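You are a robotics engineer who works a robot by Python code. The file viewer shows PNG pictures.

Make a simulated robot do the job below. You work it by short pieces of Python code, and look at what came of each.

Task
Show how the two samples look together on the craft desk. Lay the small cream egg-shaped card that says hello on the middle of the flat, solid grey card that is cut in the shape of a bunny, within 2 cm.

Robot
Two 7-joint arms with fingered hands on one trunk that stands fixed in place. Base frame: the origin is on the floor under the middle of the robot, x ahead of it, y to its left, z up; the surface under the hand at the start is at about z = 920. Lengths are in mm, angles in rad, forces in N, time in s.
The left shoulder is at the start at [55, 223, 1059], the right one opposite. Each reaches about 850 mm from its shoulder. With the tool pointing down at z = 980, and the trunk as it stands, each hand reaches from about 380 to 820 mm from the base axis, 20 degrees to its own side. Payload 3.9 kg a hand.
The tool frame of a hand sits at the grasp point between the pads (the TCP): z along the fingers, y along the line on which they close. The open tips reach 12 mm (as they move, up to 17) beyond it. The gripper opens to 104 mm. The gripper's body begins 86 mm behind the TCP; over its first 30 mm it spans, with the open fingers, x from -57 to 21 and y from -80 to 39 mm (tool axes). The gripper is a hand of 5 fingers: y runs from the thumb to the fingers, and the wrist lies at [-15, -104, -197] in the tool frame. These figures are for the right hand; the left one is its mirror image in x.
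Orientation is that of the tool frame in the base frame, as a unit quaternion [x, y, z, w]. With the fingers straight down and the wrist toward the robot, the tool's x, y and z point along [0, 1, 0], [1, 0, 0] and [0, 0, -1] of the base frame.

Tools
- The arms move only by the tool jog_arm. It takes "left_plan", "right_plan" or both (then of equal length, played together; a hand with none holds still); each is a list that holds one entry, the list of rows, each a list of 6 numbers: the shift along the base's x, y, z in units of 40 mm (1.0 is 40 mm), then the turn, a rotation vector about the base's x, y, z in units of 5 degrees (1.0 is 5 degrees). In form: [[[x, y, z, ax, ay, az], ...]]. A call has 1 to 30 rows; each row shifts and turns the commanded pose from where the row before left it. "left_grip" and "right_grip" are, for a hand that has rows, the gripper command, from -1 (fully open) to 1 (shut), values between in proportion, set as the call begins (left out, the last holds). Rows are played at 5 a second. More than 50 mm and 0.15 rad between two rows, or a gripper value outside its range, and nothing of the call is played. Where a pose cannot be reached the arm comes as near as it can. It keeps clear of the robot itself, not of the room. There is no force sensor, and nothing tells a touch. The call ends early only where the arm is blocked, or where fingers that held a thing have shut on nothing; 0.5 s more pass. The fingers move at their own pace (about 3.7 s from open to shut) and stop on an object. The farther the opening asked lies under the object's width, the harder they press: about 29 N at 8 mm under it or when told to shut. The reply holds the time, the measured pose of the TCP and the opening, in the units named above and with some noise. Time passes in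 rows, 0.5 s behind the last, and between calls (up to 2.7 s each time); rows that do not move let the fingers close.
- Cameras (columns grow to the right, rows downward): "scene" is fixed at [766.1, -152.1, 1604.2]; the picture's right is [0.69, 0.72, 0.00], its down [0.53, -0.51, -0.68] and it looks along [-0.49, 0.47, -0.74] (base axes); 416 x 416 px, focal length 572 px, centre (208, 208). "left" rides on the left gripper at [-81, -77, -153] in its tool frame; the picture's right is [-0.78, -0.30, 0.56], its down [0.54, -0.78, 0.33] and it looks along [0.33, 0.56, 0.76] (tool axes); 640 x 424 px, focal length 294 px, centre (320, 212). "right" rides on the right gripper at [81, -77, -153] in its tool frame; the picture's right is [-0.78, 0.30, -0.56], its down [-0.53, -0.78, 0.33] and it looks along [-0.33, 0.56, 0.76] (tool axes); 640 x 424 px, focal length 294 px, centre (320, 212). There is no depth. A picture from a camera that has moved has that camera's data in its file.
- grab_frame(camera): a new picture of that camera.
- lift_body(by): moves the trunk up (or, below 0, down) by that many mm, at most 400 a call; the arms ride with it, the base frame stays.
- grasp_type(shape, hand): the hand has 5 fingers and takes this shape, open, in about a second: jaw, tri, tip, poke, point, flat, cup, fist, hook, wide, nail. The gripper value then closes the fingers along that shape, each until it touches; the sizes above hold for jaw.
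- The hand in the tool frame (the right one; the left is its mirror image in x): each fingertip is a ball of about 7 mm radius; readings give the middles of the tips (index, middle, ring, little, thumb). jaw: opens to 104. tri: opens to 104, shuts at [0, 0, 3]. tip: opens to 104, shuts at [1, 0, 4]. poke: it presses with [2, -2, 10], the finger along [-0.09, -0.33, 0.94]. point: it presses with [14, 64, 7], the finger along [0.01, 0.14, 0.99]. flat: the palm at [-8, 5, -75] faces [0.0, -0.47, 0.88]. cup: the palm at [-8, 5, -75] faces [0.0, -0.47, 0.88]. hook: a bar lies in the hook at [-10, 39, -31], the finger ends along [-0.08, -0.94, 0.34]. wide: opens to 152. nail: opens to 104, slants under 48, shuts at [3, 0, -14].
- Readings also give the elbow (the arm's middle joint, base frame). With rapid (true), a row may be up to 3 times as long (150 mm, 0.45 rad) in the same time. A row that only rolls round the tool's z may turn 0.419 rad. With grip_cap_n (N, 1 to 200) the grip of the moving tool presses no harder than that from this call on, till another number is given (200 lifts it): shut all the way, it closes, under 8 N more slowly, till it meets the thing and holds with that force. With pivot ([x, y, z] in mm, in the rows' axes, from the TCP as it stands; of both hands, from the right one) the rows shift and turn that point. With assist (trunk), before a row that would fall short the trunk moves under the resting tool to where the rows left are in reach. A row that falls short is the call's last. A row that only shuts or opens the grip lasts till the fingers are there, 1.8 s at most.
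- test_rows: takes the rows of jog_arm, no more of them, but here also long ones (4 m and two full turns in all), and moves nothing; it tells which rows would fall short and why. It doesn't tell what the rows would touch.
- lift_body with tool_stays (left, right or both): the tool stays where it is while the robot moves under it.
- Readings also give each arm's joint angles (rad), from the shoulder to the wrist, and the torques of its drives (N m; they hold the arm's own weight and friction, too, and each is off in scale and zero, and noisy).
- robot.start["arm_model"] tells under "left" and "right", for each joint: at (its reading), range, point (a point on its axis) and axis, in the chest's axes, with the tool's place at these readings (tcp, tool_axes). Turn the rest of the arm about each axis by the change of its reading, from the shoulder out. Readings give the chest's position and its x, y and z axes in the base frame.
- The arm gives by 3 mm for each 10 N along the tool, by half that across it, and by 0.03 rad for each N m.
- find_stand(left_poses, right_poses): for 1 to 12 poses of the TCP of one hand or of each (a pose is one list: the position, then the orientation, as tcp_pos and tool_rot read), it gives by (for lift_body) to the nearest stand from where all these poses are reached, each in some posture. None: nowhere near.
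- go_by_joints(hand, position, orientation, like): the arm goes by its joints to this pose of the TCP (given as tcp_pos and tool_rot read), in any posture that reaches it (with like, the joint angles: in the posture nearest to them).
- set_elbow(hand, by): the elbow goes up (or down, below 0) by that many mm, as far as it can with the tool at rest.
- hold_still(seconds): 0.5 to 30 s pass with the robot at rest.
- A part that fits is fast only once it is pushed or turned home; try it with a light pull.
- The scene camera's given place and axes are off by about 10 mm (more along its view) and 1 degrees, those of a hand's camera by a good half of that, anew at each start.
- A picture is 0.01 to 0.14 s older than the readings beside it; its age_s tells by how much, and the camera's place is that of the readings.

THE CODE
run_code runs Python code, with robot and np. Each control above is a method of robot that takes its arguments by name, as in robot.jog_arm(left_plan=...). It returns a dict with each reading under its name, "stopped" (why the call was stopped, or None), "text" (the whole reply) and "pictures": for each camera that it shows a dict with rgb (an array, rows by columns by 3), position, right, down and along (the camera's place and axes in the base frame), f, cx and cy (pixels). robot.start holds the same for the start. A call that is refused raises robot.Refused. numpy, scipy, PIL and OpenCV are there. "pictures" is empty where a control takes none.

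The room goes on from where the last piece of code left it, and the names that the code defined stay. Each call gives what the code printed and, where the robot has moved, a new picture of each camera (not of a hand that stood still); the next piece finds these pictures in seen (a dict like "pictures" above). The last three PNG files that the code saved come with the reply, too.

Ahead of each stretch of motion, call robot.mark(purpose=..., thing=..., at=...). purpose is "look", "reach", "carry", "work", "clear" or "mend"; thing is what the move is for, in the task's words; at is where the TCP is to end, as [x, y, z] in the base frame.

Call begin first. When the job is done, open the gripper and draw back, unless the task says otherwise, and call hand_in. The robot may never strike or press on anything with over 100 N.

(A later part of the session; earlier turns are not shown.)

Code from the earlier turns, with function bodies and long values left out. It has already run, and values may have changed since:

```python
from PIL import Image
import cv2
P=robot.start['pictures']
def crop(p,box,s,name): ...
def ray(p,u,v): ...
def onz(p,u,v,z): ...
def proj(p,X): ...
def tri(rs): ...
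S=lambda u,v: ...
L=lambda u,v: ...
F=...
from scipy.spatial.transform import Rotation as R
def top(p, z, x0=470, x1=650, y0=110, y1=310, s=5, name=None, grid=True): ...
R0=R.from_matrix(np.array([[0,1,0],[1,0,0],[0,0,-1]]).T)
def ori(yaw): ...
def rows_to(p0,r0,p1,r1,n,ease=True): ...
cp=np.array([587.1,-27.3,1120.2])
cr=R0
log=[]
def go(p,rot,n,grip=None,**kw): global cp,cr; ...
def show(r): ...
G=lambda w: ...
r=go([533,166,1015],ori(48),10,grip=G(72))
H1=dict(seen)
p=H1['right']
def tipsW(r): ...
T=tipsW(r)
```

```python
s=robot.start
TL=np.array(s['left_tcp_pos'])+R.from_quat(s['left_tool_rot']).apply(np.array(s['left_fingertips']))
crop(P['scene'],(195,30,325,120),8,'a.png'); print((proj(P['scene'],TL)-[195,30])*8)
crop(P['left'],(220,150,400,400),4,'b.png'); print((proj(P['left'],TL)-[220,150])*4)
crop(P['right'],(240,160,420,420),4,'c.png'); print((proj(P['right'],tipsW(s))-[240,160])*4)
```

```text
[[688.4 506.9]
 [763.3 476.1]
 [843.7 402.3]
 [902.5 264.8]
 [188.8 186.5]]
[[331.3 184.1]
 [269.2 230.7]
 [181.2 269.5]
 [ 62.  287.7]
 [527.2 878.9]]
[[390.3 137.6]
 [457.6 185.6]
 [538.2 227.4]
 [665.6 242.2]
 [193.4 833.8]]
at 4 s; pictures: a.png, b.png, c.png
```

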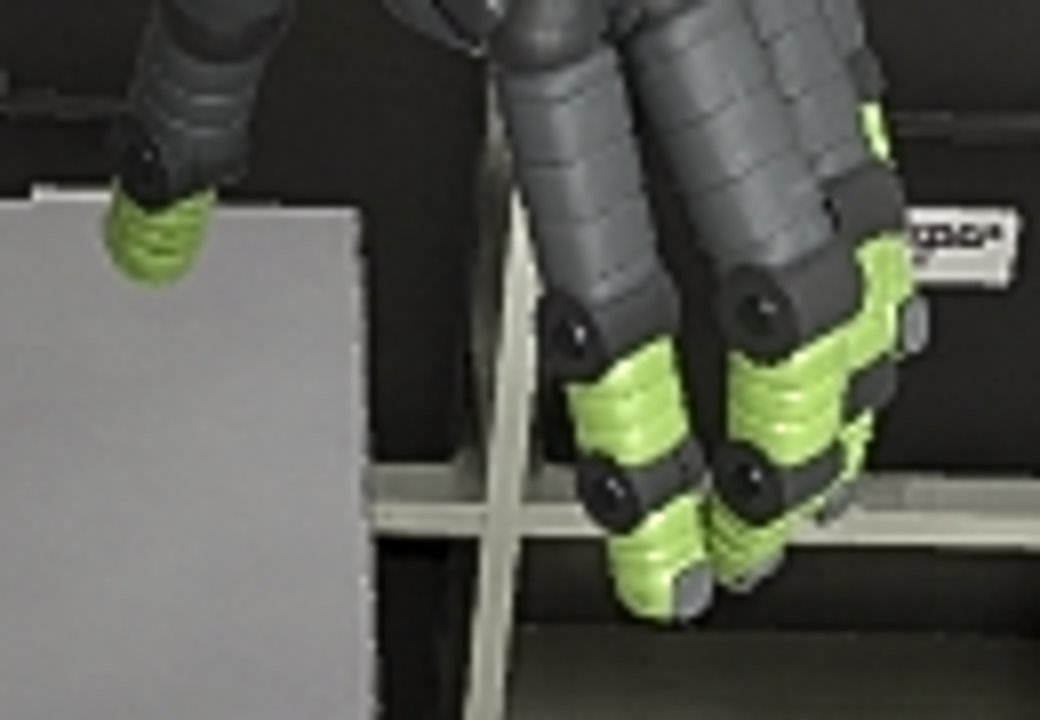

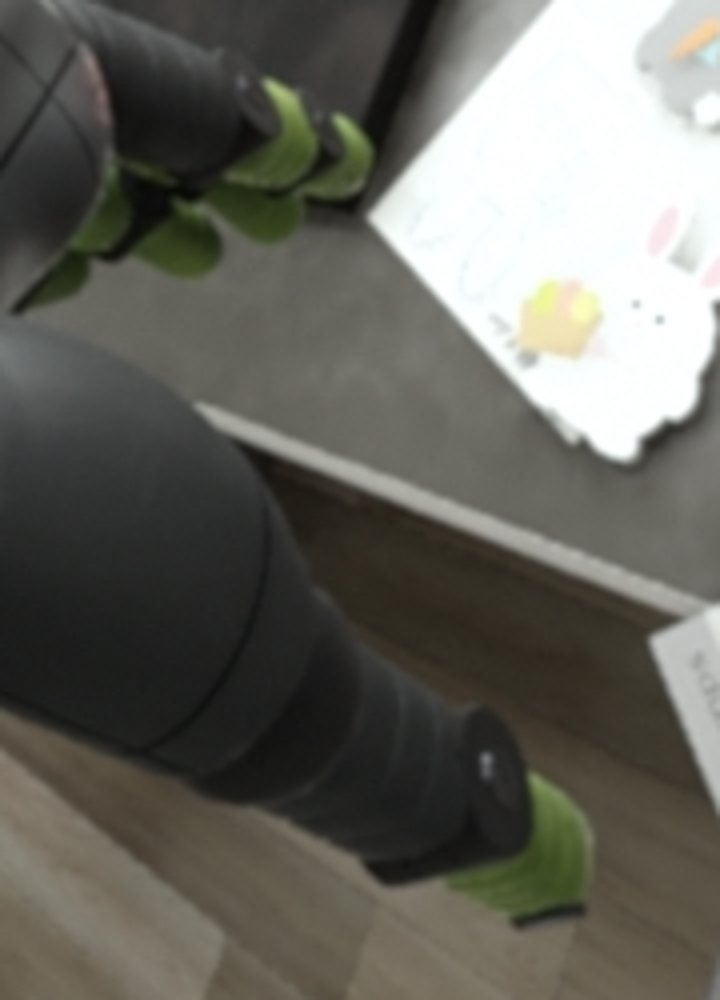

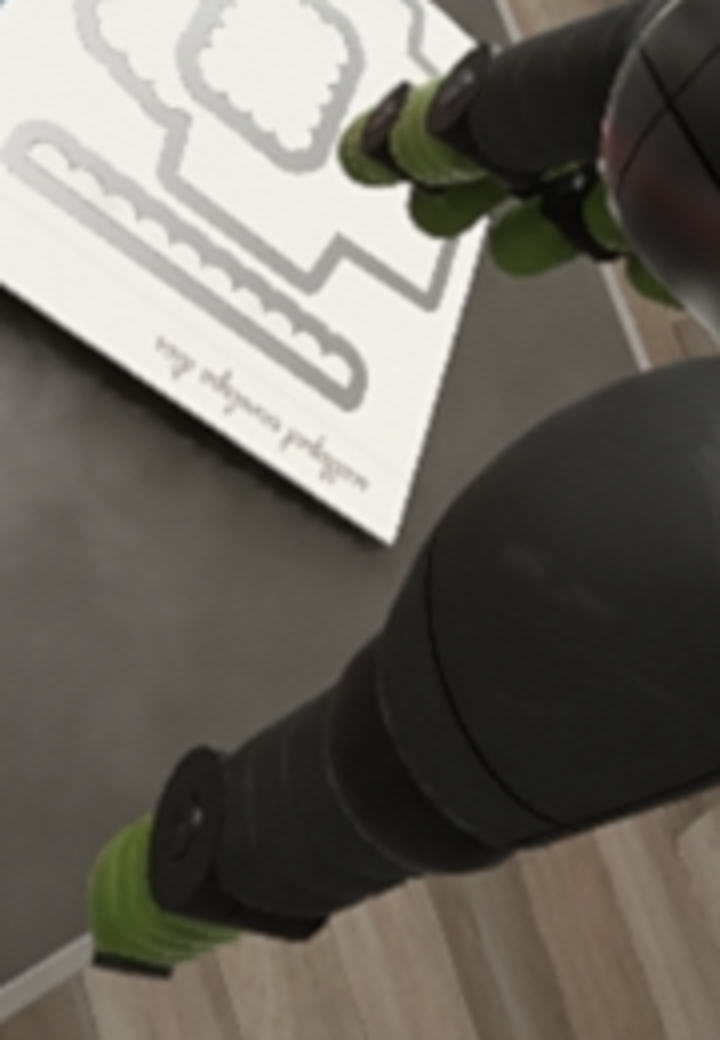

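```python
from scipy.optimize import least_squares
V={'s':('scene',P['scene']),'l':('left',P['left']),'r0':('right',P['right']),'r1':('right',H1['right'])}
C=lambda x0,y0,s:(lambda u,v:(x0+u/s,y0+v/s))
obs=[]  # name, view, uv, sigma
for k,(a,b) in F.items():
    obs+= [(k,'s',S(*a),.4),(k,'l',L(*b),.4)]
A=C(160,140,5)
for k,a in {'purple':(570,811),'green':(565,662),'pink':(344,476),'orange':(627,352),'eye1':(401,261),'eye2':(438,317),'c1':(848,211)}.items(): obs.append((k,'r1',A(*a),.4))
A=C(40,0,3)
for k,a in {'c2':(620,132),'we1':(283,325),'we2':(324,311),'d1':(1138,452),'d2':(1168,381),'d3':(1092,390),'d4':(1099,353),'d5':(1072,341),'d6':(1130,298),'gc':(980,239)}.items(): obs.append((k,'r1',A(*a),.5))
A=C(260,0,4)
for k,a in {'d1':(275,319),'d2':(183,319),'d3':(236,380),'d4':(194,389),'d5':(196,415),'d6':(117,383),'gc':(151,526),'w1':(478,379),'w2':(441,216),'rd1':(477,218),'rd2':(718,16),'rd3':(801,85),'pk':(920,89),'dot':(492,106),'wh':(285,76),'gy':(547,124),'bk':(393,303)}.items(): obs.append((k,'l',A(*a),.5))
A=C(0,20,4)
for k,a in {'w1':(267,263),'w2':(628,150),'rd1':(623,200),'rd2':(973,462),'rd3':(870,601),'pk':(827,753),'dot':(833,193),'wh':(1030,296),'gy':(808,278),'bk':(432,96)}.items(): obs.append((k,'r0',A(*a),.5))
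obs+=[('st1','s',(270.5,200.3),.7),('st1','l',(382.5,309),.7),('st2','s',(154,282.5),.7),('st2','l',(573,219.5),1)]
known=[]
A=C(195,30,8)
known+=[(TL[4],'s',A(155,245),1.2),(TL[0],'s',A(663,580),1.2),(TL[1],'s',A(742,548),1.2)]
A=C(195,270,7);known+=[(T[4],'s',A(168,298),1.2),(T[1],'s',A(690,333),1.2)]
A=C(220,150,4);known+=[(TL[0],'l',A(337,163),1.5),(TL[1],'l',A(268,207),1.5),(TL[2],'l',A(186,241),1.5),(TL[4],'l',A(537,860),4)]
T0=tipsW(s)
A=C(240,160,4);known+=[(T0[0],'r0',A(376,149),1.5),(T0[1],'r0',A(446,201),1.5),(T0[2],'r0',A(526,241),1.5),(T0[4],'r0',A(143,905),4)]
A=C(160,140,5);known+=[(T[0],'r1',A(818,370),1.5),(T[1],'r1',A(915,433),1.5),(T[4],'r1',A(630,1060),4)]
def corr(p,e):
    M=np.array([p['right'],p['down'],p['along']]).T
    M2=M@R.from_rotvec(e[3:],degrees=True).as_matrix()
    q=dict(p);q['position']=p['position']+M@e[:3];q['right'],q['down'],q['along']=M2.T
    return q
def BA(zp={}):
    names=sorted({o[0] for o in obs}); cams=['scene','left','right']; vs=[v for v in V if v!='s']
    X0=[tri([ray(V[o[1]][1],*o[2]) for o in obs if o[0]==n])[0] for n in names]
    def un(x):
        E=dict(zip(cams,x[:18].reshape(3,6))); N=dict(zip(vs,x[18:18+6*len(vs)].reshape(-1,6)))
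        X=dict(zip(names,x[18+6*len(vs):].reshape(-1,3)))
        W={v:corr(p,E[c]+N.get(v,0)) for v,(c,p) in V.items()}
        return E,N,X,W
    def f(x):
        E,N,X,W=un(x);res=[]
        for n,v,uv,sg in obs: res+=list((proj(W[v],X[n])-uv)/sg)
        for Y,v,uv,sg in known: res+=list((proj(W[v],Y)-uv)/sg)
        res+=list(E['scene']/[7,7,12,.7,.7,.7])+list(E['left']/[4,4,6,.4,.4,.4])+list(E['right']/[4,4,6,.4,.4,.4])
        for v in vs: res+=list(N[v]/[.5,.5,.5,.1,.1,.1])
        for n,(z,sg) in zp.items(): res.append((X[n][2]-z)/sg)
        return np.array(res)
    o=least_squares(f,np.r_[np.zeros(18+6*len(vs)),np.ravel(X0)],loss='soft_l1',f_scale=2)
    E,N,X,W=un(o.x); sd=np.sqrt(np.diag(np.linalg.inv(o.jac.T@o.jac)))[18+6*len(vs):].reshape(-1,3)
    print('cost',o.cost,len(o.fun)-len(o.x));print(E)
    for n,d in zip(names,sd): print(n,X[n],d)
    print(o.fun[2*len(obs):2*len(obs)+2*len(known)].reshape(-1,2).T)
    return E,X,W
E,X,W=BA()
```

```text
cost 278.1914686051675 81
{'scene': array([-0.7, -6.5,  8.1,  0.4,  0.6, -0.6]), 'left': array([-1.2,  2.9, -1.2, -0.3,  0.2, -0.1]), 'right': array([ 3.6, -2.1,  8.3,  0.3, -0.1, -0.6])}
bk [790.9 237.7 923.9] [3.4 1.5 2.9]
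c1 [650.4 259.6 920.8] [1.3 1.  1.7]
c2 [593.3 435.1 921.5] [1.5 1.7 2.1]
d1 [819.1 290.1 943.2] [6.  1.9 4. ]
d2 [874.2 333.3 943.4] [6.8 2.4 4.2]
d3 [800.1 323.  943.8] [5.3 2.1 3.7]
d4 [818.5 345.1 943.7] [5.5 2.4 3.8]
d5 [800.4 350.5 943.2] [5.1 2.4 3.7]
d6 [869.5 384.  943.9] [6.4 2.9 4. ]
dot [861.3 145.3 925.1] [4.4 1.4 3.4]
eye1 [538.5 254.7 924.4] [1.  0.9 1.6]
eye2 [542.9 243.5 924.4] [1.  0.8 1.6]
gc [750.3 396.1 947.8] [4.1 2.6 3.3]
green [546.8 177.1 929.5] [0.9 0.7 1.5]
gy [824.3 132.7 922.4] [3.9 1.3 3.3]
orange [577.3 231.1 927.9] [1.  0.8 1.6]
pink [518.3 217.  925.9] [0.9 0.8 1.6]
pk [668.6  40.3 940.1] [2.2 1.  2.9]
purple [540.1 153.4 930.4] [0.9 0.7 1.5]
rd1 [800.1 184.4 925.8] [3.5 1.3 3.1]
rd2 [798.9  54.3 925.8] [3.8 1.3 3.6]
rd3 [728.9  55.3 924.3] [2.9 1.1 3.3]
st1 [366.9 388.2 922.6] [1.3 1.9 3. ]
st2 [361.9 141.  923.8] [1.1 1.2 2.3]
w1 [713.4 227.  921.5] [2.7 1.2 2.7]
w2 [820.6 195.6 923.7] [3.7 1.4 3.1]
we1 [467.7 333.  926. ] [1.  1.2 1.8]
we2 [478.3 338.9 926. ] [1.  1.2 1.8]
wh [1013.3   82.4  808.1] [9.6 2.6 6.9]
[[ 0.5 -0.2 -0.6  0.1 -1.9 -0.5  0.6 -0.3 -0.4 -0.3 -0.3  0.3  0.4  0.1
  -0.1 -0.1]
 [-0.1 -0.5 -0.4  0.1  0.1 -0.2  0.2  1.  -1.1  0.2 -0.1  0.6 -1.  -0.5
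   0.  -0.6]]
at 4 s; pictures: none, as the robot has not moved
```

```python
obs=[o for o in obs if o[0]!='wh']
E,X,W=BA()
for n,v,uv,sg in obs:
    e=proj(W[v],X[n])-uv
    if np.abs(e).max()>.7: print(n,v,e)
top(W['r1'],928,name='a.png',x0=470,x1=620,y0=120,y1=305,s=6);top(W['s'],928,name='b.png',x0=470,x1=620,y0=120,y1=305,s=6);top(W['r0'],928,name='c.png',x0=470,x1=620,y0=120,y1=305,s=6)
```

```text
cost 14.672593753616098 80
{'scene': array([-1. , -6.1,  8.1,  0.4,  0.6, -0.5]), 'left': array([-1. ,  3.2, -1.2, -0.3,  0.2, -0. ]), 'right': array([ 3.7, -3.4,  7.6, -0.1, -0.1, -0.6])}
bk [790.5 237.2 924. ] [3.4 1.5 2.9]
c1 [650.2 259.1 920.9] [1.3 1.  1.7]
c2 [593.4 434.7 921.5] [1.5 1.7 2.1]
d1 [821.6 289.9 941.6] [6.1 1.9 4.1]
d2 [877.6 333.3 941.3] [6.9 2.5 4.3]
d3 [802.3 322.8 942.3] [5.4 2.1 3.8]
d4 [820.9 345.1 942.1] [5.6 2.4 3.9]
d5 [802.6 350.5 941.7] [5.2 2.4 3.7]
d6 [872.9 384.3 941.7] [6.5 2.9 4.1]
dot [860.5 144.6 925.1] [4.3 1.4 3.4]
eye1 [538.3 254.5 924.5] [1.  0.8 1.6]
eye2 [542.7 243.3 924.5] [1.  0.8 1.6]
gc [752.  396.3 946.5] [4.2 2.6 3.3]
green [546.5 176.9 929.6] [0.9 0.7 1.5]
gy [823.4 132.1 922.6] [3.8 1.3 3.3]
orange [577.1 230.8 928. ] [1.  0.8 1.6]
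pink [518.  216.9 926. ] [0.9 0.8 1.6]
pk [667.5  40.4 940.9] [2.2 1.  2.9]
purple [539.8 153.1 930.5] [0.9 0.7 1.5]
rd1 [799.4 183.8 926. ] [3.5 1.3 3. ]
rd2 [797.6  54.  926.4] [3.8 1.3 3.6]
rd3 [727.6  55.2 925.1] [2.9 1.1 3.2]
st1 [366.9 388.1 922.9] [1.3 1.9 3. ]
st2 [361.6 141.1 924.1] [1.1 1.2 2.3]
w1 [712.9 226.7 922. ] [2.6 1.2 2.7]
w2 [820.  194.9 923.7] [3.7 1.4 3.1]
we1 [467.6 332.9 926.3] [1.  1.2 1.8]
we2 [478.2 338.7 926.2] [1.  1.2 1.8]
[[ 0.3 -0.3 -0.7  0.3 -1.7 -0.7  0.5 -0.5 -0.5 -0.3 -0.3  0.2  0.5  0.
  -0.2 -0. ]
 [ 0.  -0.5 -0.4  0.2  0.1 -0.4  0.1  0.9 -1.2  0.3 -0.1  0.6 -1.1 -0.3
   0.1 -0.7]]
at 4 s; pictures: a.png, b.png, c.png
```

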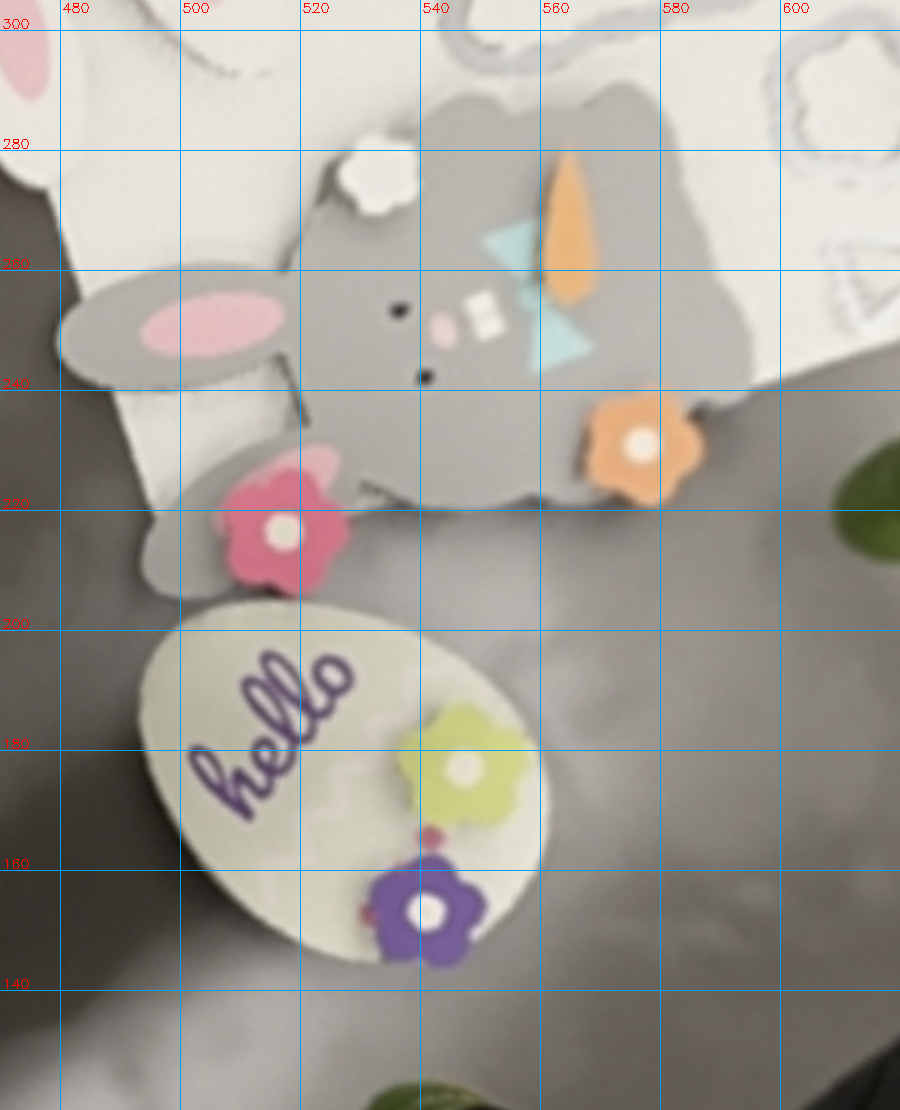

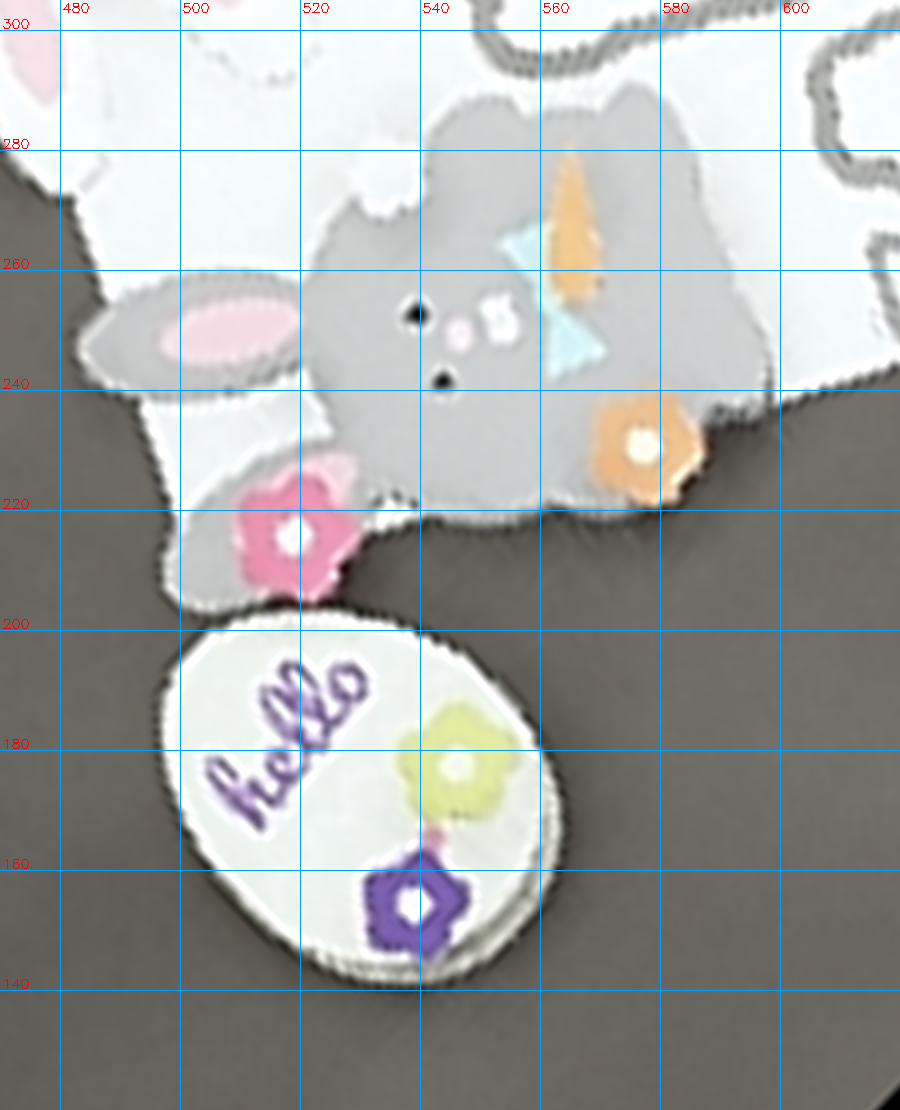

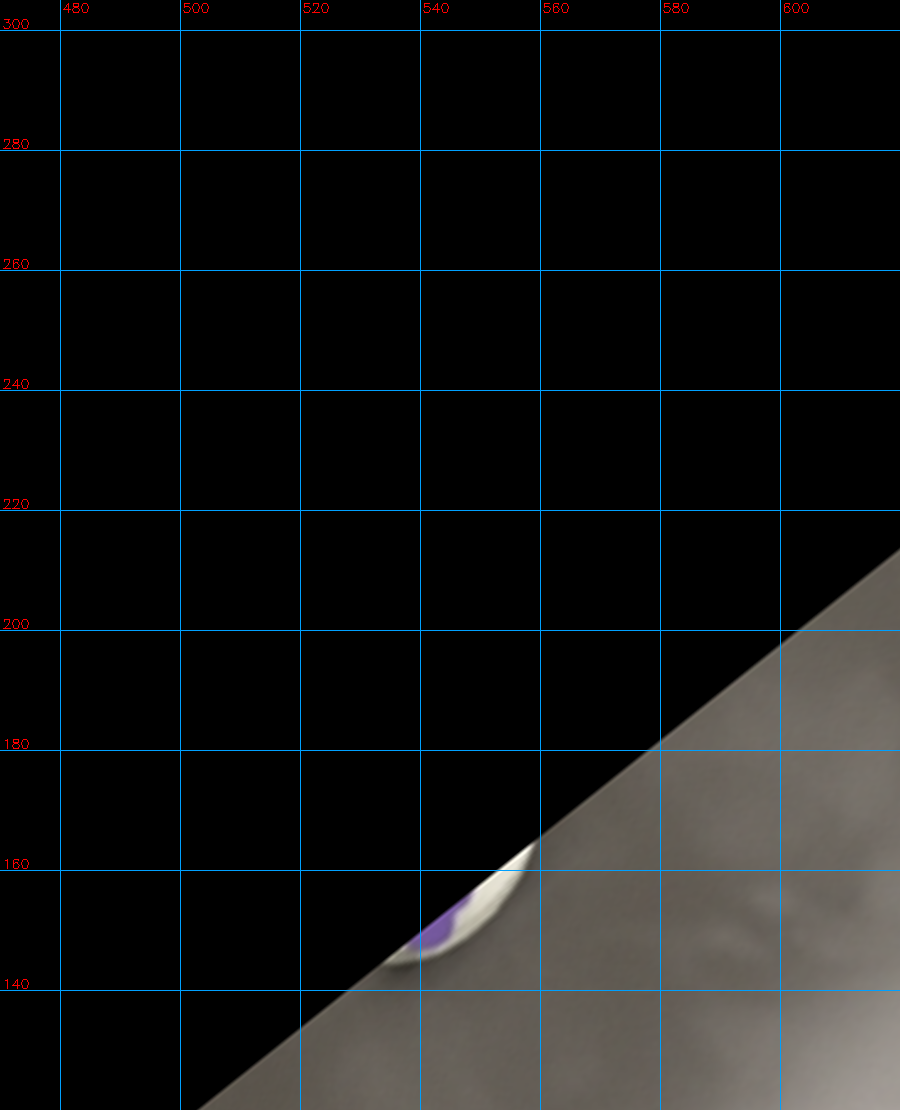

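```python
im=top(W['r1'],926,x0=470,x1=620,y0=120,y1=305,s=6,grid=False)
f=cv2.GaussianBlur(im,(0,0),2).astype(int)
eggpx=[(140,700),(150,660),(180,623),(220,605),(280,600),(340,607),(400,625),(460,660),(510,705),(540,755),(550,805),(543,855),(520,900),(480,935),(430,957),(370,961),(310,945),(250,907),(200,853),(160,790),(143,740)]
Tp=lambda u,v:np.array([470+u/6,305-v/6,928])
eg=np.array([onz(W['r1'],*proj(W['r1'],Tp(*a)),925.8+0.045*((Tp(*a)[:2]-[528,175])@[.8,-.6])) for a in eggpx])
m=cv2.moments(eg[:,:2].astype(np.float32));ec=np.array([m['m10'],m['m01']])/m['m00'];ang=.5*np.degrees(np.arctan2(2*m['mu11'],m['mu20']-m['mu02']))
print(ec,ang,cv2.fitEllipse(eg[:,:2].astype(np.float32)))
bpx=[(57,345),(90,300),(160,268),(240,262),(290,272),(320,200),(350,150),(420,135),(440,100),(480,92),(510,110),(580,107),(620,82),(660,105),(683,190),(720,280),(752,350),(748,400),(700,410),(690,470),(650,500),(590,507),(535,497),(470,510),(410,503),(370,497),(320,555),(260,590),(180,598),(143,575),(155,520),(220,465),(305,432),(280,357),(200,388),(120,390),(70,373)]
bu=np.array([onz(W['r1'],*proj(W['r1'],Tp(*a)),924.3) for a in bpx])
m=cv2.moments(bu[:,:2].astype(np.float32));bc=np.array([m['m10'],m['m01']])/m['m00'];print(bc,cv2.minAreaRect(bu[:,:2].astype(np.float32)))
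g=robot.grab_frame(camera='right');print(g['text'],g['pictures']['right']['position'])
print(robot.test_rows(right_plan=[rows_to(cp,cr,[530,173,931],ori(52),4)+rows_to(np.array([530,173,931.]),ori(52),[545,247,950],ori(52),4)])['text'])
```

```text
[528.3 175.9] -34.85188392517995 ((528.2689819335938, 175.86280822753906), (54.40290832519531, 73.42208099365234), 55.24048614501953)
[545.8 250.2] ((539.409423828125, 247.61830139160156), (109.93017578125, 75.89250183105469), 20.50002098083496)
taken [ 419.7  162.8 1165.9]
every row is in reach
right fingertips at the last pose, as now bent (base frame): [[564.0, 286.0, 946.0], [577.0, 275.0, 946.0], [559.0, 226.0, 1006.0], [568.0, 218.0, 1012.0], [517.0, 212.0, 947.0]]
at 4 s; pictures: scene
```

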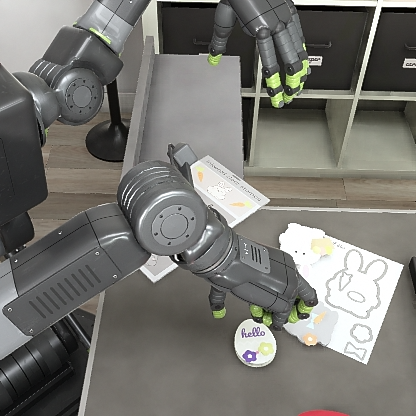

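```python
robot.mark(purpose="reach",thing="small cream egg-shaped card that says hello",at=[529.5,174.5,931])
r=go([531,174.5,943],ori(53),6,grip=G(65))
r2=r;H2=r['pictures'];T2=tipsW(r);print(T2)
crop(H2['right'],(170,90,410,370),4,'a.png')
crop(H2['scene'],(205,280,345,400),7,'b.png')
top(corr(H2['right'],E['right']),926,name='c.png',x0=470,x1=620,y0=120,y1=305,s=6)
```

```text
stopped None
time 5.7
right_tcp_pos [529.5, 172.6, 941.2]
right_tool_rot [0.317, 0.948, -0.001, 0.0]
right_finger_gap 65.5
right_fingertips [[8.0, 38.7, 4.8], [-9.2, 39.3, 4.4], [-25.3, -6.9, -54.9], [-36.9, -8.3, -62.1], [-0.5, -39.5, 3.2]]
right_joint torques [17.0, -1.03, 7.48, 1.22, -0.28, -0.79, -0.07]
right_joint angles [1.759, -0.014, -1.339, 1.293, -1.847, 1.204, -2.744]
[[ 546.4  208.3  936.3]
 [ 560.5  198.5  936.7]
 [ 545.6  152.   996.1]
 [ 554.   143.9 1003.3]
 [ 506.1  140.7  938.1]]
Traceback (most recent call last):
  File "code11", line 5, in <module>
    crop(H2['right'],(170,90,410,370),4,'a.png')
         ~~^^^^^^^^^
KeyError: 'right'
at 6 s; pictures: scene, right
```

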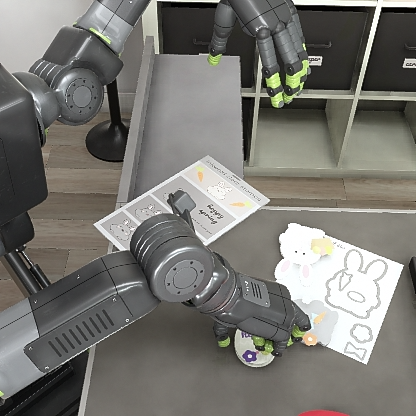

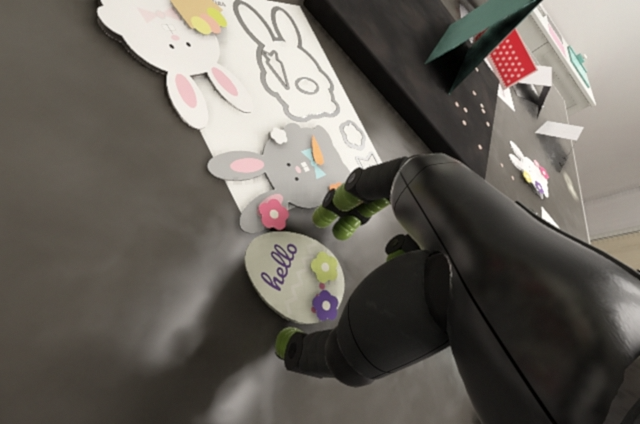

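```python
H2=dict(seen)
crop(H2['right'],(190,110,410,370),4,'a.png')
crop(H2['scene'],(205,280,345,400),7,'b.png')
q=corr(H2['right'],E['right']);print(H2['right']['position'])
im=top(q,926,x0=470,x1=620,y0=120,y1=305,s=6)
for t in T2[[0,1,4]]: cv2.circle(im,(int((t[0]-470)*6),int((305-t[1])*6)),42,(255,0,0),2)
Image.fromarray(im).save('c.png')
for n in ['purple','green','pink','eye1','eye2']: print(n,(proj(q,X[n])-[190,110])*4)
print((proj(q,T2)-[190,110])*4)
print((proj(W['s'],T2)-[205,280])*7)
for n in ['we1','we2','d1','d2','d3','d4','d5','d6']: print(n,proj(q,X[n]))
```

```text
[ 417.7  162.3 1094.5]
purple [549.3 787.6]
green [545.6 635.3]
pink [342.8 424.1]
eye1 [400.1 228.2]
eye2 [432.3 285. ]
[[ 526.3  446.1]
 [ 603.9  494.6]
 [ 903.4  744.8]
 [1016.   793.2]
 [ 406.8  932.9]]
[[540.4 358.8]
 [563.2 437.6]
 [359.8 371.8]
 [367.3 410.4]
 [139.7 436. ]]
we1 [174.4  50.2]
we2 [190.7  47.9]
d1 [479.3 149. ]
d2 [487.2 125.9]
d3 [463.7 124.3]
d4 [465.1 111.9]
d5 [456.3 106.1]
d6 [473.7  95. ]
at 6 s; pictures: a.png, b.png, c.png
```

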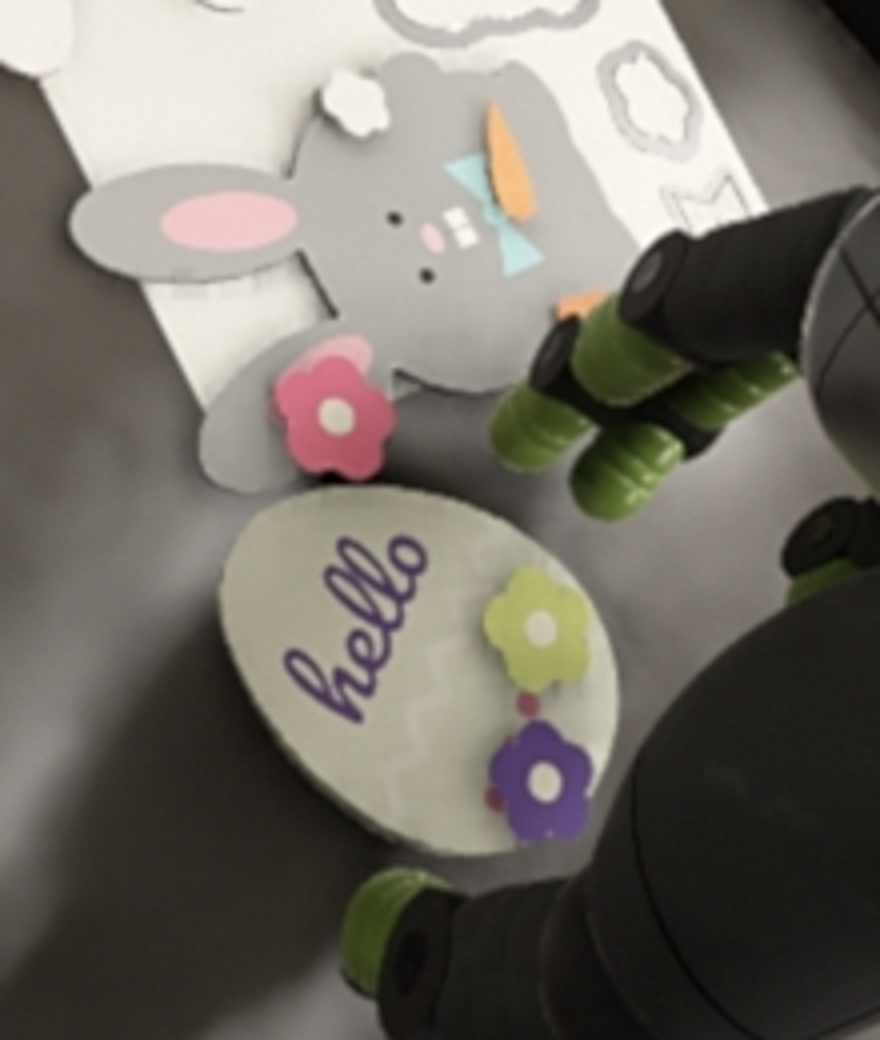

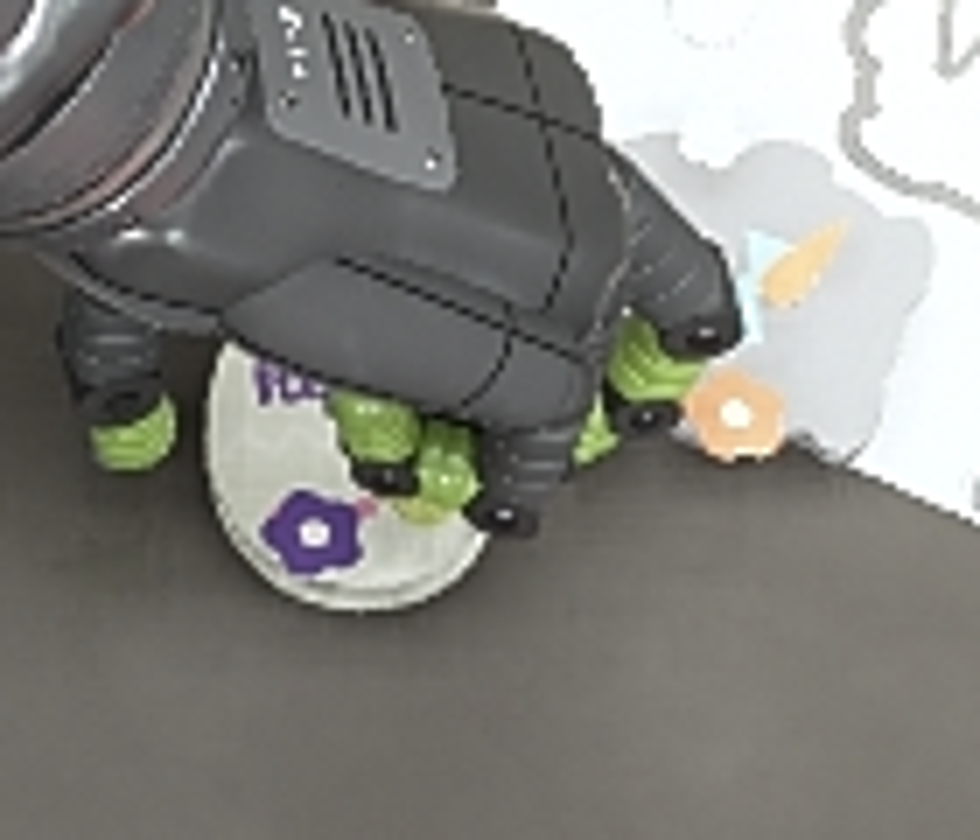

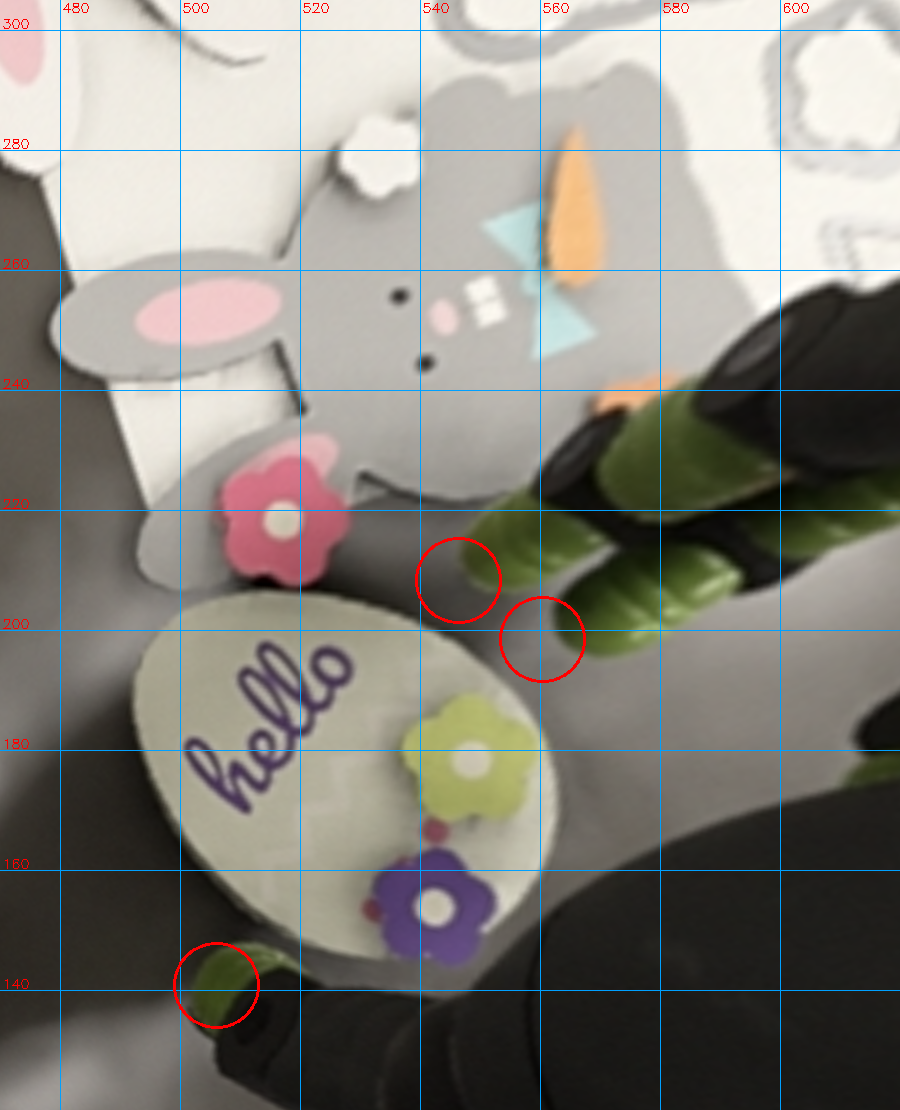

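```python
V['r2']=('right',H2['right'])
A=C(190,110,4)
for k,a in {'purple':(545,782),'green':(541,628),'pink':(336,416),'eye1':(394.5,218.5),'eye2':(427,276),'pd':(528,704),'ho':(412,553),'hh':(357,720),'bw':(507,278),'ct':(493,102)}.items(): obs.append((k,'r2',A(*a),.4))
known+=[(T2[0],'r2',A(527,435),2),(T2[1],'r2',A(608,484),2)]
A=C(160,140,5)
for k,a in {'pd':(554,737),'ho':(428,603),'hh':(378,770),'bw':(526,305),'ct':(502,118)}.items(): obs.append((k,'r1',A(*a),.4))
A=C(225,310,14)
for k,a in {'pd':(455,594),'ho':(532,330),'hh':(305,375)}.items(): obs.append((k,'s',A(*a),.5 if k!='hh' else 20))
E,X,W=BA()
```

```text
cost 18.833738261948756 105
{'scene': array([-1.1, -5.8,  8.3,  0.4,  0.6, -0.5]), 'left': array([-1. ,  2.9, -1.4, -0.4,  0.2, -0. ]), 'right': array([ 4.1, -2.7,  8.3, -0. , -0.2, -0.6])}
bk [791.1 237.6 922.8] [3.3 1.4 2.8]
bw [560.1 243.7 924.7] [1.8 1.1 2.6]
c1 [649.9 259.4 920.4] [1.3 0.9 1.6]
c2 [593.1 435.1 921. ] [1.5 1.6 1.9]
ct [564.6 281.  927.5] [1.9 1.5 2.6]
d1 [821.7 290.4 940.5] [6.  1.8 3.9]
d2 [877.8 333.9 940.2] [6.8 2.4 4. ]
d3 [802.4 323.4 941.3] [5.3 2.1 3.6]
d4 [821.  345.7 941.1] [5.6 2.3 3.6]
d5 [802.7 351.1 940.7] [5.2 2.3 3.5]
d6 [873.  385.  940.7] [6.4 2.9 3.8]
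dot [861.4 144.9 923.6] [4.2 1.3 3.3]
eye1 [538.  254.8 924.2] [0.9 0.8 1.4]
eye2 [542.3 243.6 924.2] [0.9 0.7 1.4]
gc [751.9 396.8 945.7] [4.1 2.6 3.1]
green [546.2 177.1 929.3] [0.9 0.6 1.4]
gy [824.2 132.4 921.2] [3.7 1.2 3.2]
hh [512.7 168.9 922.9] [1.5 0.6 3.2]
ho [527.  193.1 924.9] [0.9 0.6 1.5]
orange [576.9 231.  927.7] [1.  0.7 1.4]
pd [541.7 165.5 927.3] [0.9 0.6 1.4]
pink [517.7 217.2 925.6] [0.9 0.7 1.4]
pk [667.9  40.3 939.7] [2.1 1.  2.8]
purple [539.6 153.2 930.3] [0.9 0.6 1.4]
rd1 [800.1 184.2 924.7] [3.4 1.3 2.9]
rd2 [798.4  54.  924.8] [3.7 1.3 3.4]
rd3 [728.2  55.2 923.7] [2.8 1.1 3.1]
st1 [366.5 388.4 922.6] [1.3 1.8 2.9]
st2 [361.3 141.2 924. ] [1.1 1.1 2.2]
w1 [713.3 227.  920.9] [2.6 1.2 2.6]
w2 [820.7 195.3 922.4] [3.6 1.3 3. ]
we1 [467.3 333.2 926. ] [0.9 1.1 1.7]
we2 [477.9 339.  925.9] [1.  1.1 1.7]
[[ 0.3 -0.3 -0.7  0.3 -1.6 -0.7  0.5 -0.4 -0.5 -0.3 -0.3  0.3  0.4  0.3
   0.1  0.1 -0.3 -0.7]
 [ 0.  -0.5 -0.3  0.2  0.2 -0.4  0.1  0.9 -1.2 -0.1 -0.4  0.3 -1.1 -0.4
   0.  -0.6  0.5  0.5]]
at 6 s; pictures: none, as the robot has not moved
```

```python
r=go(cp+[0.4,1.7,-10.2],ori(53),3)
print(tipsW(r))
```

```text
stopped None
time 6.6
right_tcp_pos [529.1, 176.3, 932.9]
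right_tool_rot [0.317, 0.948, -0.001, -0.001]
right_finger_gap 65.5
right_fingertips [[8.0, 38.7, 4.8], [-9.2, 39.3, 4.4], [-25.3, -6.9, -54.9], [-36.9, -8.3, -62.1], [-0.5, -39.5, 3.2]]
right_joint torques [16.93, 0.26, 7.29, 1.42, -0.35, -0.78, -0.02]
right_joint angles [1.745, -0.014, -1.351, 1.302, -1.861, 1.19, -2.731]
[[546.  212.  928. ]
 [560.1 202.2 928.4]
 [545.3 155.6 987.8]
 [553.7 147.6 995. ]
 [505.7 144.4 929.8]]
at 7 s; pictures: scene, right
```

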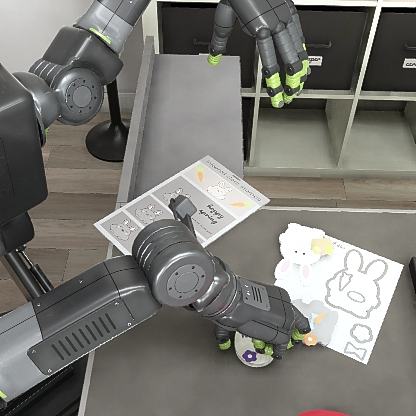

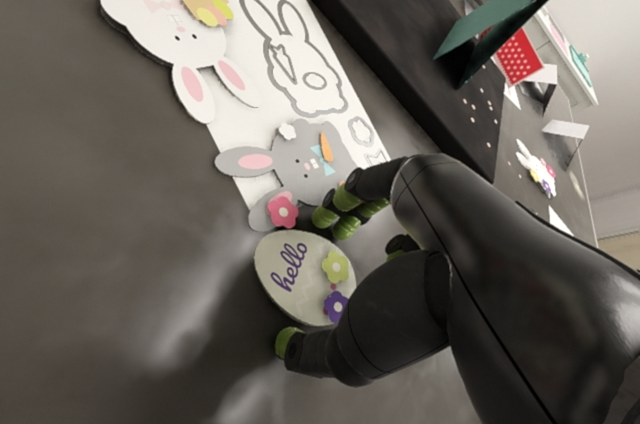

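```python
RG=ori(53)*R.from_euler('x',-0.8,degrees=True)
r=go(cp+[0,-0.5,-2.0],RG,1)
print(tipsW(r))
r=go(cp,RG,6,grip=G(40),grip_cap_n=6)
print(tipsW(r))
g=robot.grab_frame(camera='right')['pictures']['right'];crop(g,(220,150,420,370),5,'a.png')
```

```text
stopped None
time 7.2
right_tcp_pos [529.5, 174.2, 932.3]
right_tool_rot [0.318, 0.948, 0.005, 0.002]
right_finger_gap 64.4
right_fingertips [[8.0, 38.7, 4.8], [-9.2, 39.3, 4.4], [-25.3, -6.9, -54.9], [-36.9, -8.3, -62.1], [-0.5, -39.5, 3.2]]
right_joint torques [14.68, -0.86, 6.02, 1.2, -0.13, -0.29, -0.12]
right_joint angles [1.738, -0.002, -1.353, 1.321, -1.874, 1.176, -2.723]
[[546.5 209.9 927.9]
 [560.6 200.  928.3]
 [545.1 153.  987.1]
 [553.5 144.8 994.3]
 [506.1 142.4 928.7]]
stopped None
time 9.4
right_tcp_pos [529.7, 174.7, 932.0]
right_tool_rot [0.318, 0.948, 0.005, 0.002]
right_finger_gap 40.9
right_fingertips [[7.8, 27.8, 3.9], [-9.1, 25.9, 3.6], [-25.0, -7.3, -59.1], [-35.7, -8.3, -65.1], [-0.3, -25.8, 2.0]]
right_joint torques [14.79, -0.19, 6.23, 1.42, -0.14, -0.25, -0.03]
right_joint angles [1.738, -0.002, -1.353, 1.319, -1.874, 1.175, -2.723]
[[540.3 201.6 928.4]
 [552.6 189.9 928.7]
 [544.8 153.3 991. ]
 [552.7 146.  997. ]
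 [514.4 154.  929.7]]
at 9 s; pictures: scene, right, a.png
```

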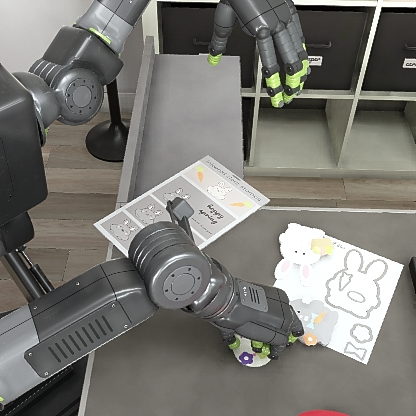

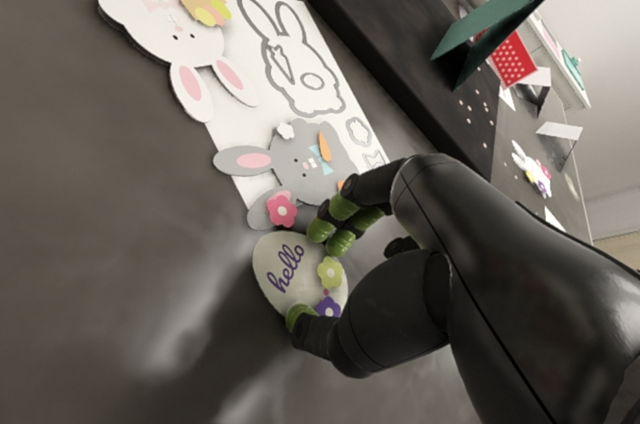

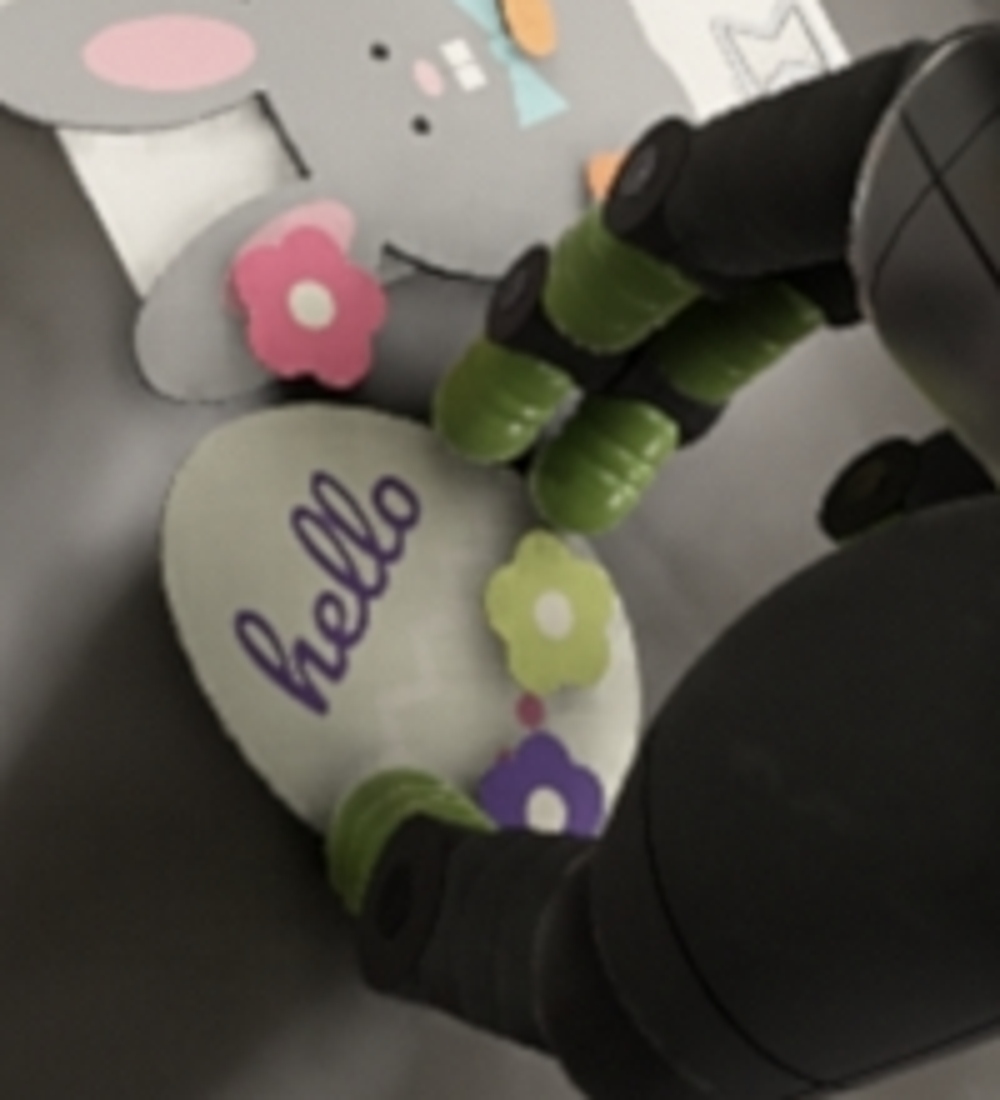

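```python
H3=dict(seen);r3=r
gl=robot.grab_frame(camera='left')['pictures']['left']
crop(gl,(380,70,540,220),6,'a.png')
crop(H3['scene'],(215,300,305,380),12,'b.png')
q=corr(H3['right'],E['right'])
for n in ['purple','green','pink','eye1','eye2','pd','ho','hh']: print(n,(proj(q,X[n])-[220,150])*5,(proj(W['s'],X[n])-[215,300])*12,(proj(corr(gl,E['left']),X[n])-[380,70])*6)
im=top(q,926,x0=470,x1=620,y0=120,y1=305,s=6)
for t in tipsW(r)[[0,1,4]]: cv2.circle(im,(int((t[0]-470)*6),int((305-t[1])*6)),42,(255,0,0),2)
Image.fromarray(im).save('c.png')
print(r['text'])
```

```text
purple [586.2 773.7] [418.8 674.3] [532.3 324.3]
green [576.3 574.6] [612. 582.] [425.9 370.8]
pink [309.6 299. ] [658.3 219.5] [341.6 552.5]
eye1 [378.6  48.8] [1004.8  142. ] [171.5 586.3]
eye2 [420.9 122.5] [970.9 223.2] [201.7 549.6]
pd [561.  672.8] [508.5 629.7] [481.5 357.6]
ho [408.3 477.6] [576.6 401.4] [411.8 470.4]
hh [341.8 693.8] [335.2 460.9] [539.7 452.9]
time: 9.4
left_tcp_pos: [349.9, 325.8, 1180.1]
left_tool_rot: [0.708, 0.707, -0.001, 0.0]
left_finger_gap: 103.4
left_shape: jaw
left_fingertips: [[-6.3, 57.9, 2.6], [10.3, 59.2, 4.4], [28.3, 59.7, -1.0], [42.0, 57.4, -18.9], [-0.3, -58.7, 1.6]]
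left_joint angles: [0.431, 2.147, 0.518, 1.941, 2.098, -1.454, 0.592]
left_joint torques: [3.4, 9.19, 4.39, -4.26, -0.35, 0.74, 0.09]
left_elbow: [21.4, 491.3, 1242.8]
right_tcp_pos: [529.7, 174.7, 932.0]
right_tool_rot: [0.318, 0.948, 0.005, 0.002]
right_finger_gap: 40.9
right_shape: tri
right_fingertips: [[7.8, 27.8, 3.9], [-9.1, 25.9, 3.6], [-25.0, -7.3, -59.1], [-35.7, -8.3, -65.1], [-0.3, -25.8, 2.0]]
right_joint angles: [1.738, -0.002, -1.353, 1.319, -1.874, 1.175, -2.723]
right_joint torques: [14.79, -0.19, 6.23, 1.42, -0.14, -0.25, -0.03]
right_elbow: [382.7, -204.5, 1062.8]
right joints allow a turn about the tool's z of: [1.396, -0.175]
trunk travel left (down, up): [-182.0, 209.0]
chest position: [16.5, 2.0, 1063.4]
chest axes: [[0.9874, -0.0003, -0.1582], [-0.0001, 1.0, -0.0021], [0.1582, 0.0021, 0.9874]]
at 9 s; pictures: a.png, b.png, c.png
```

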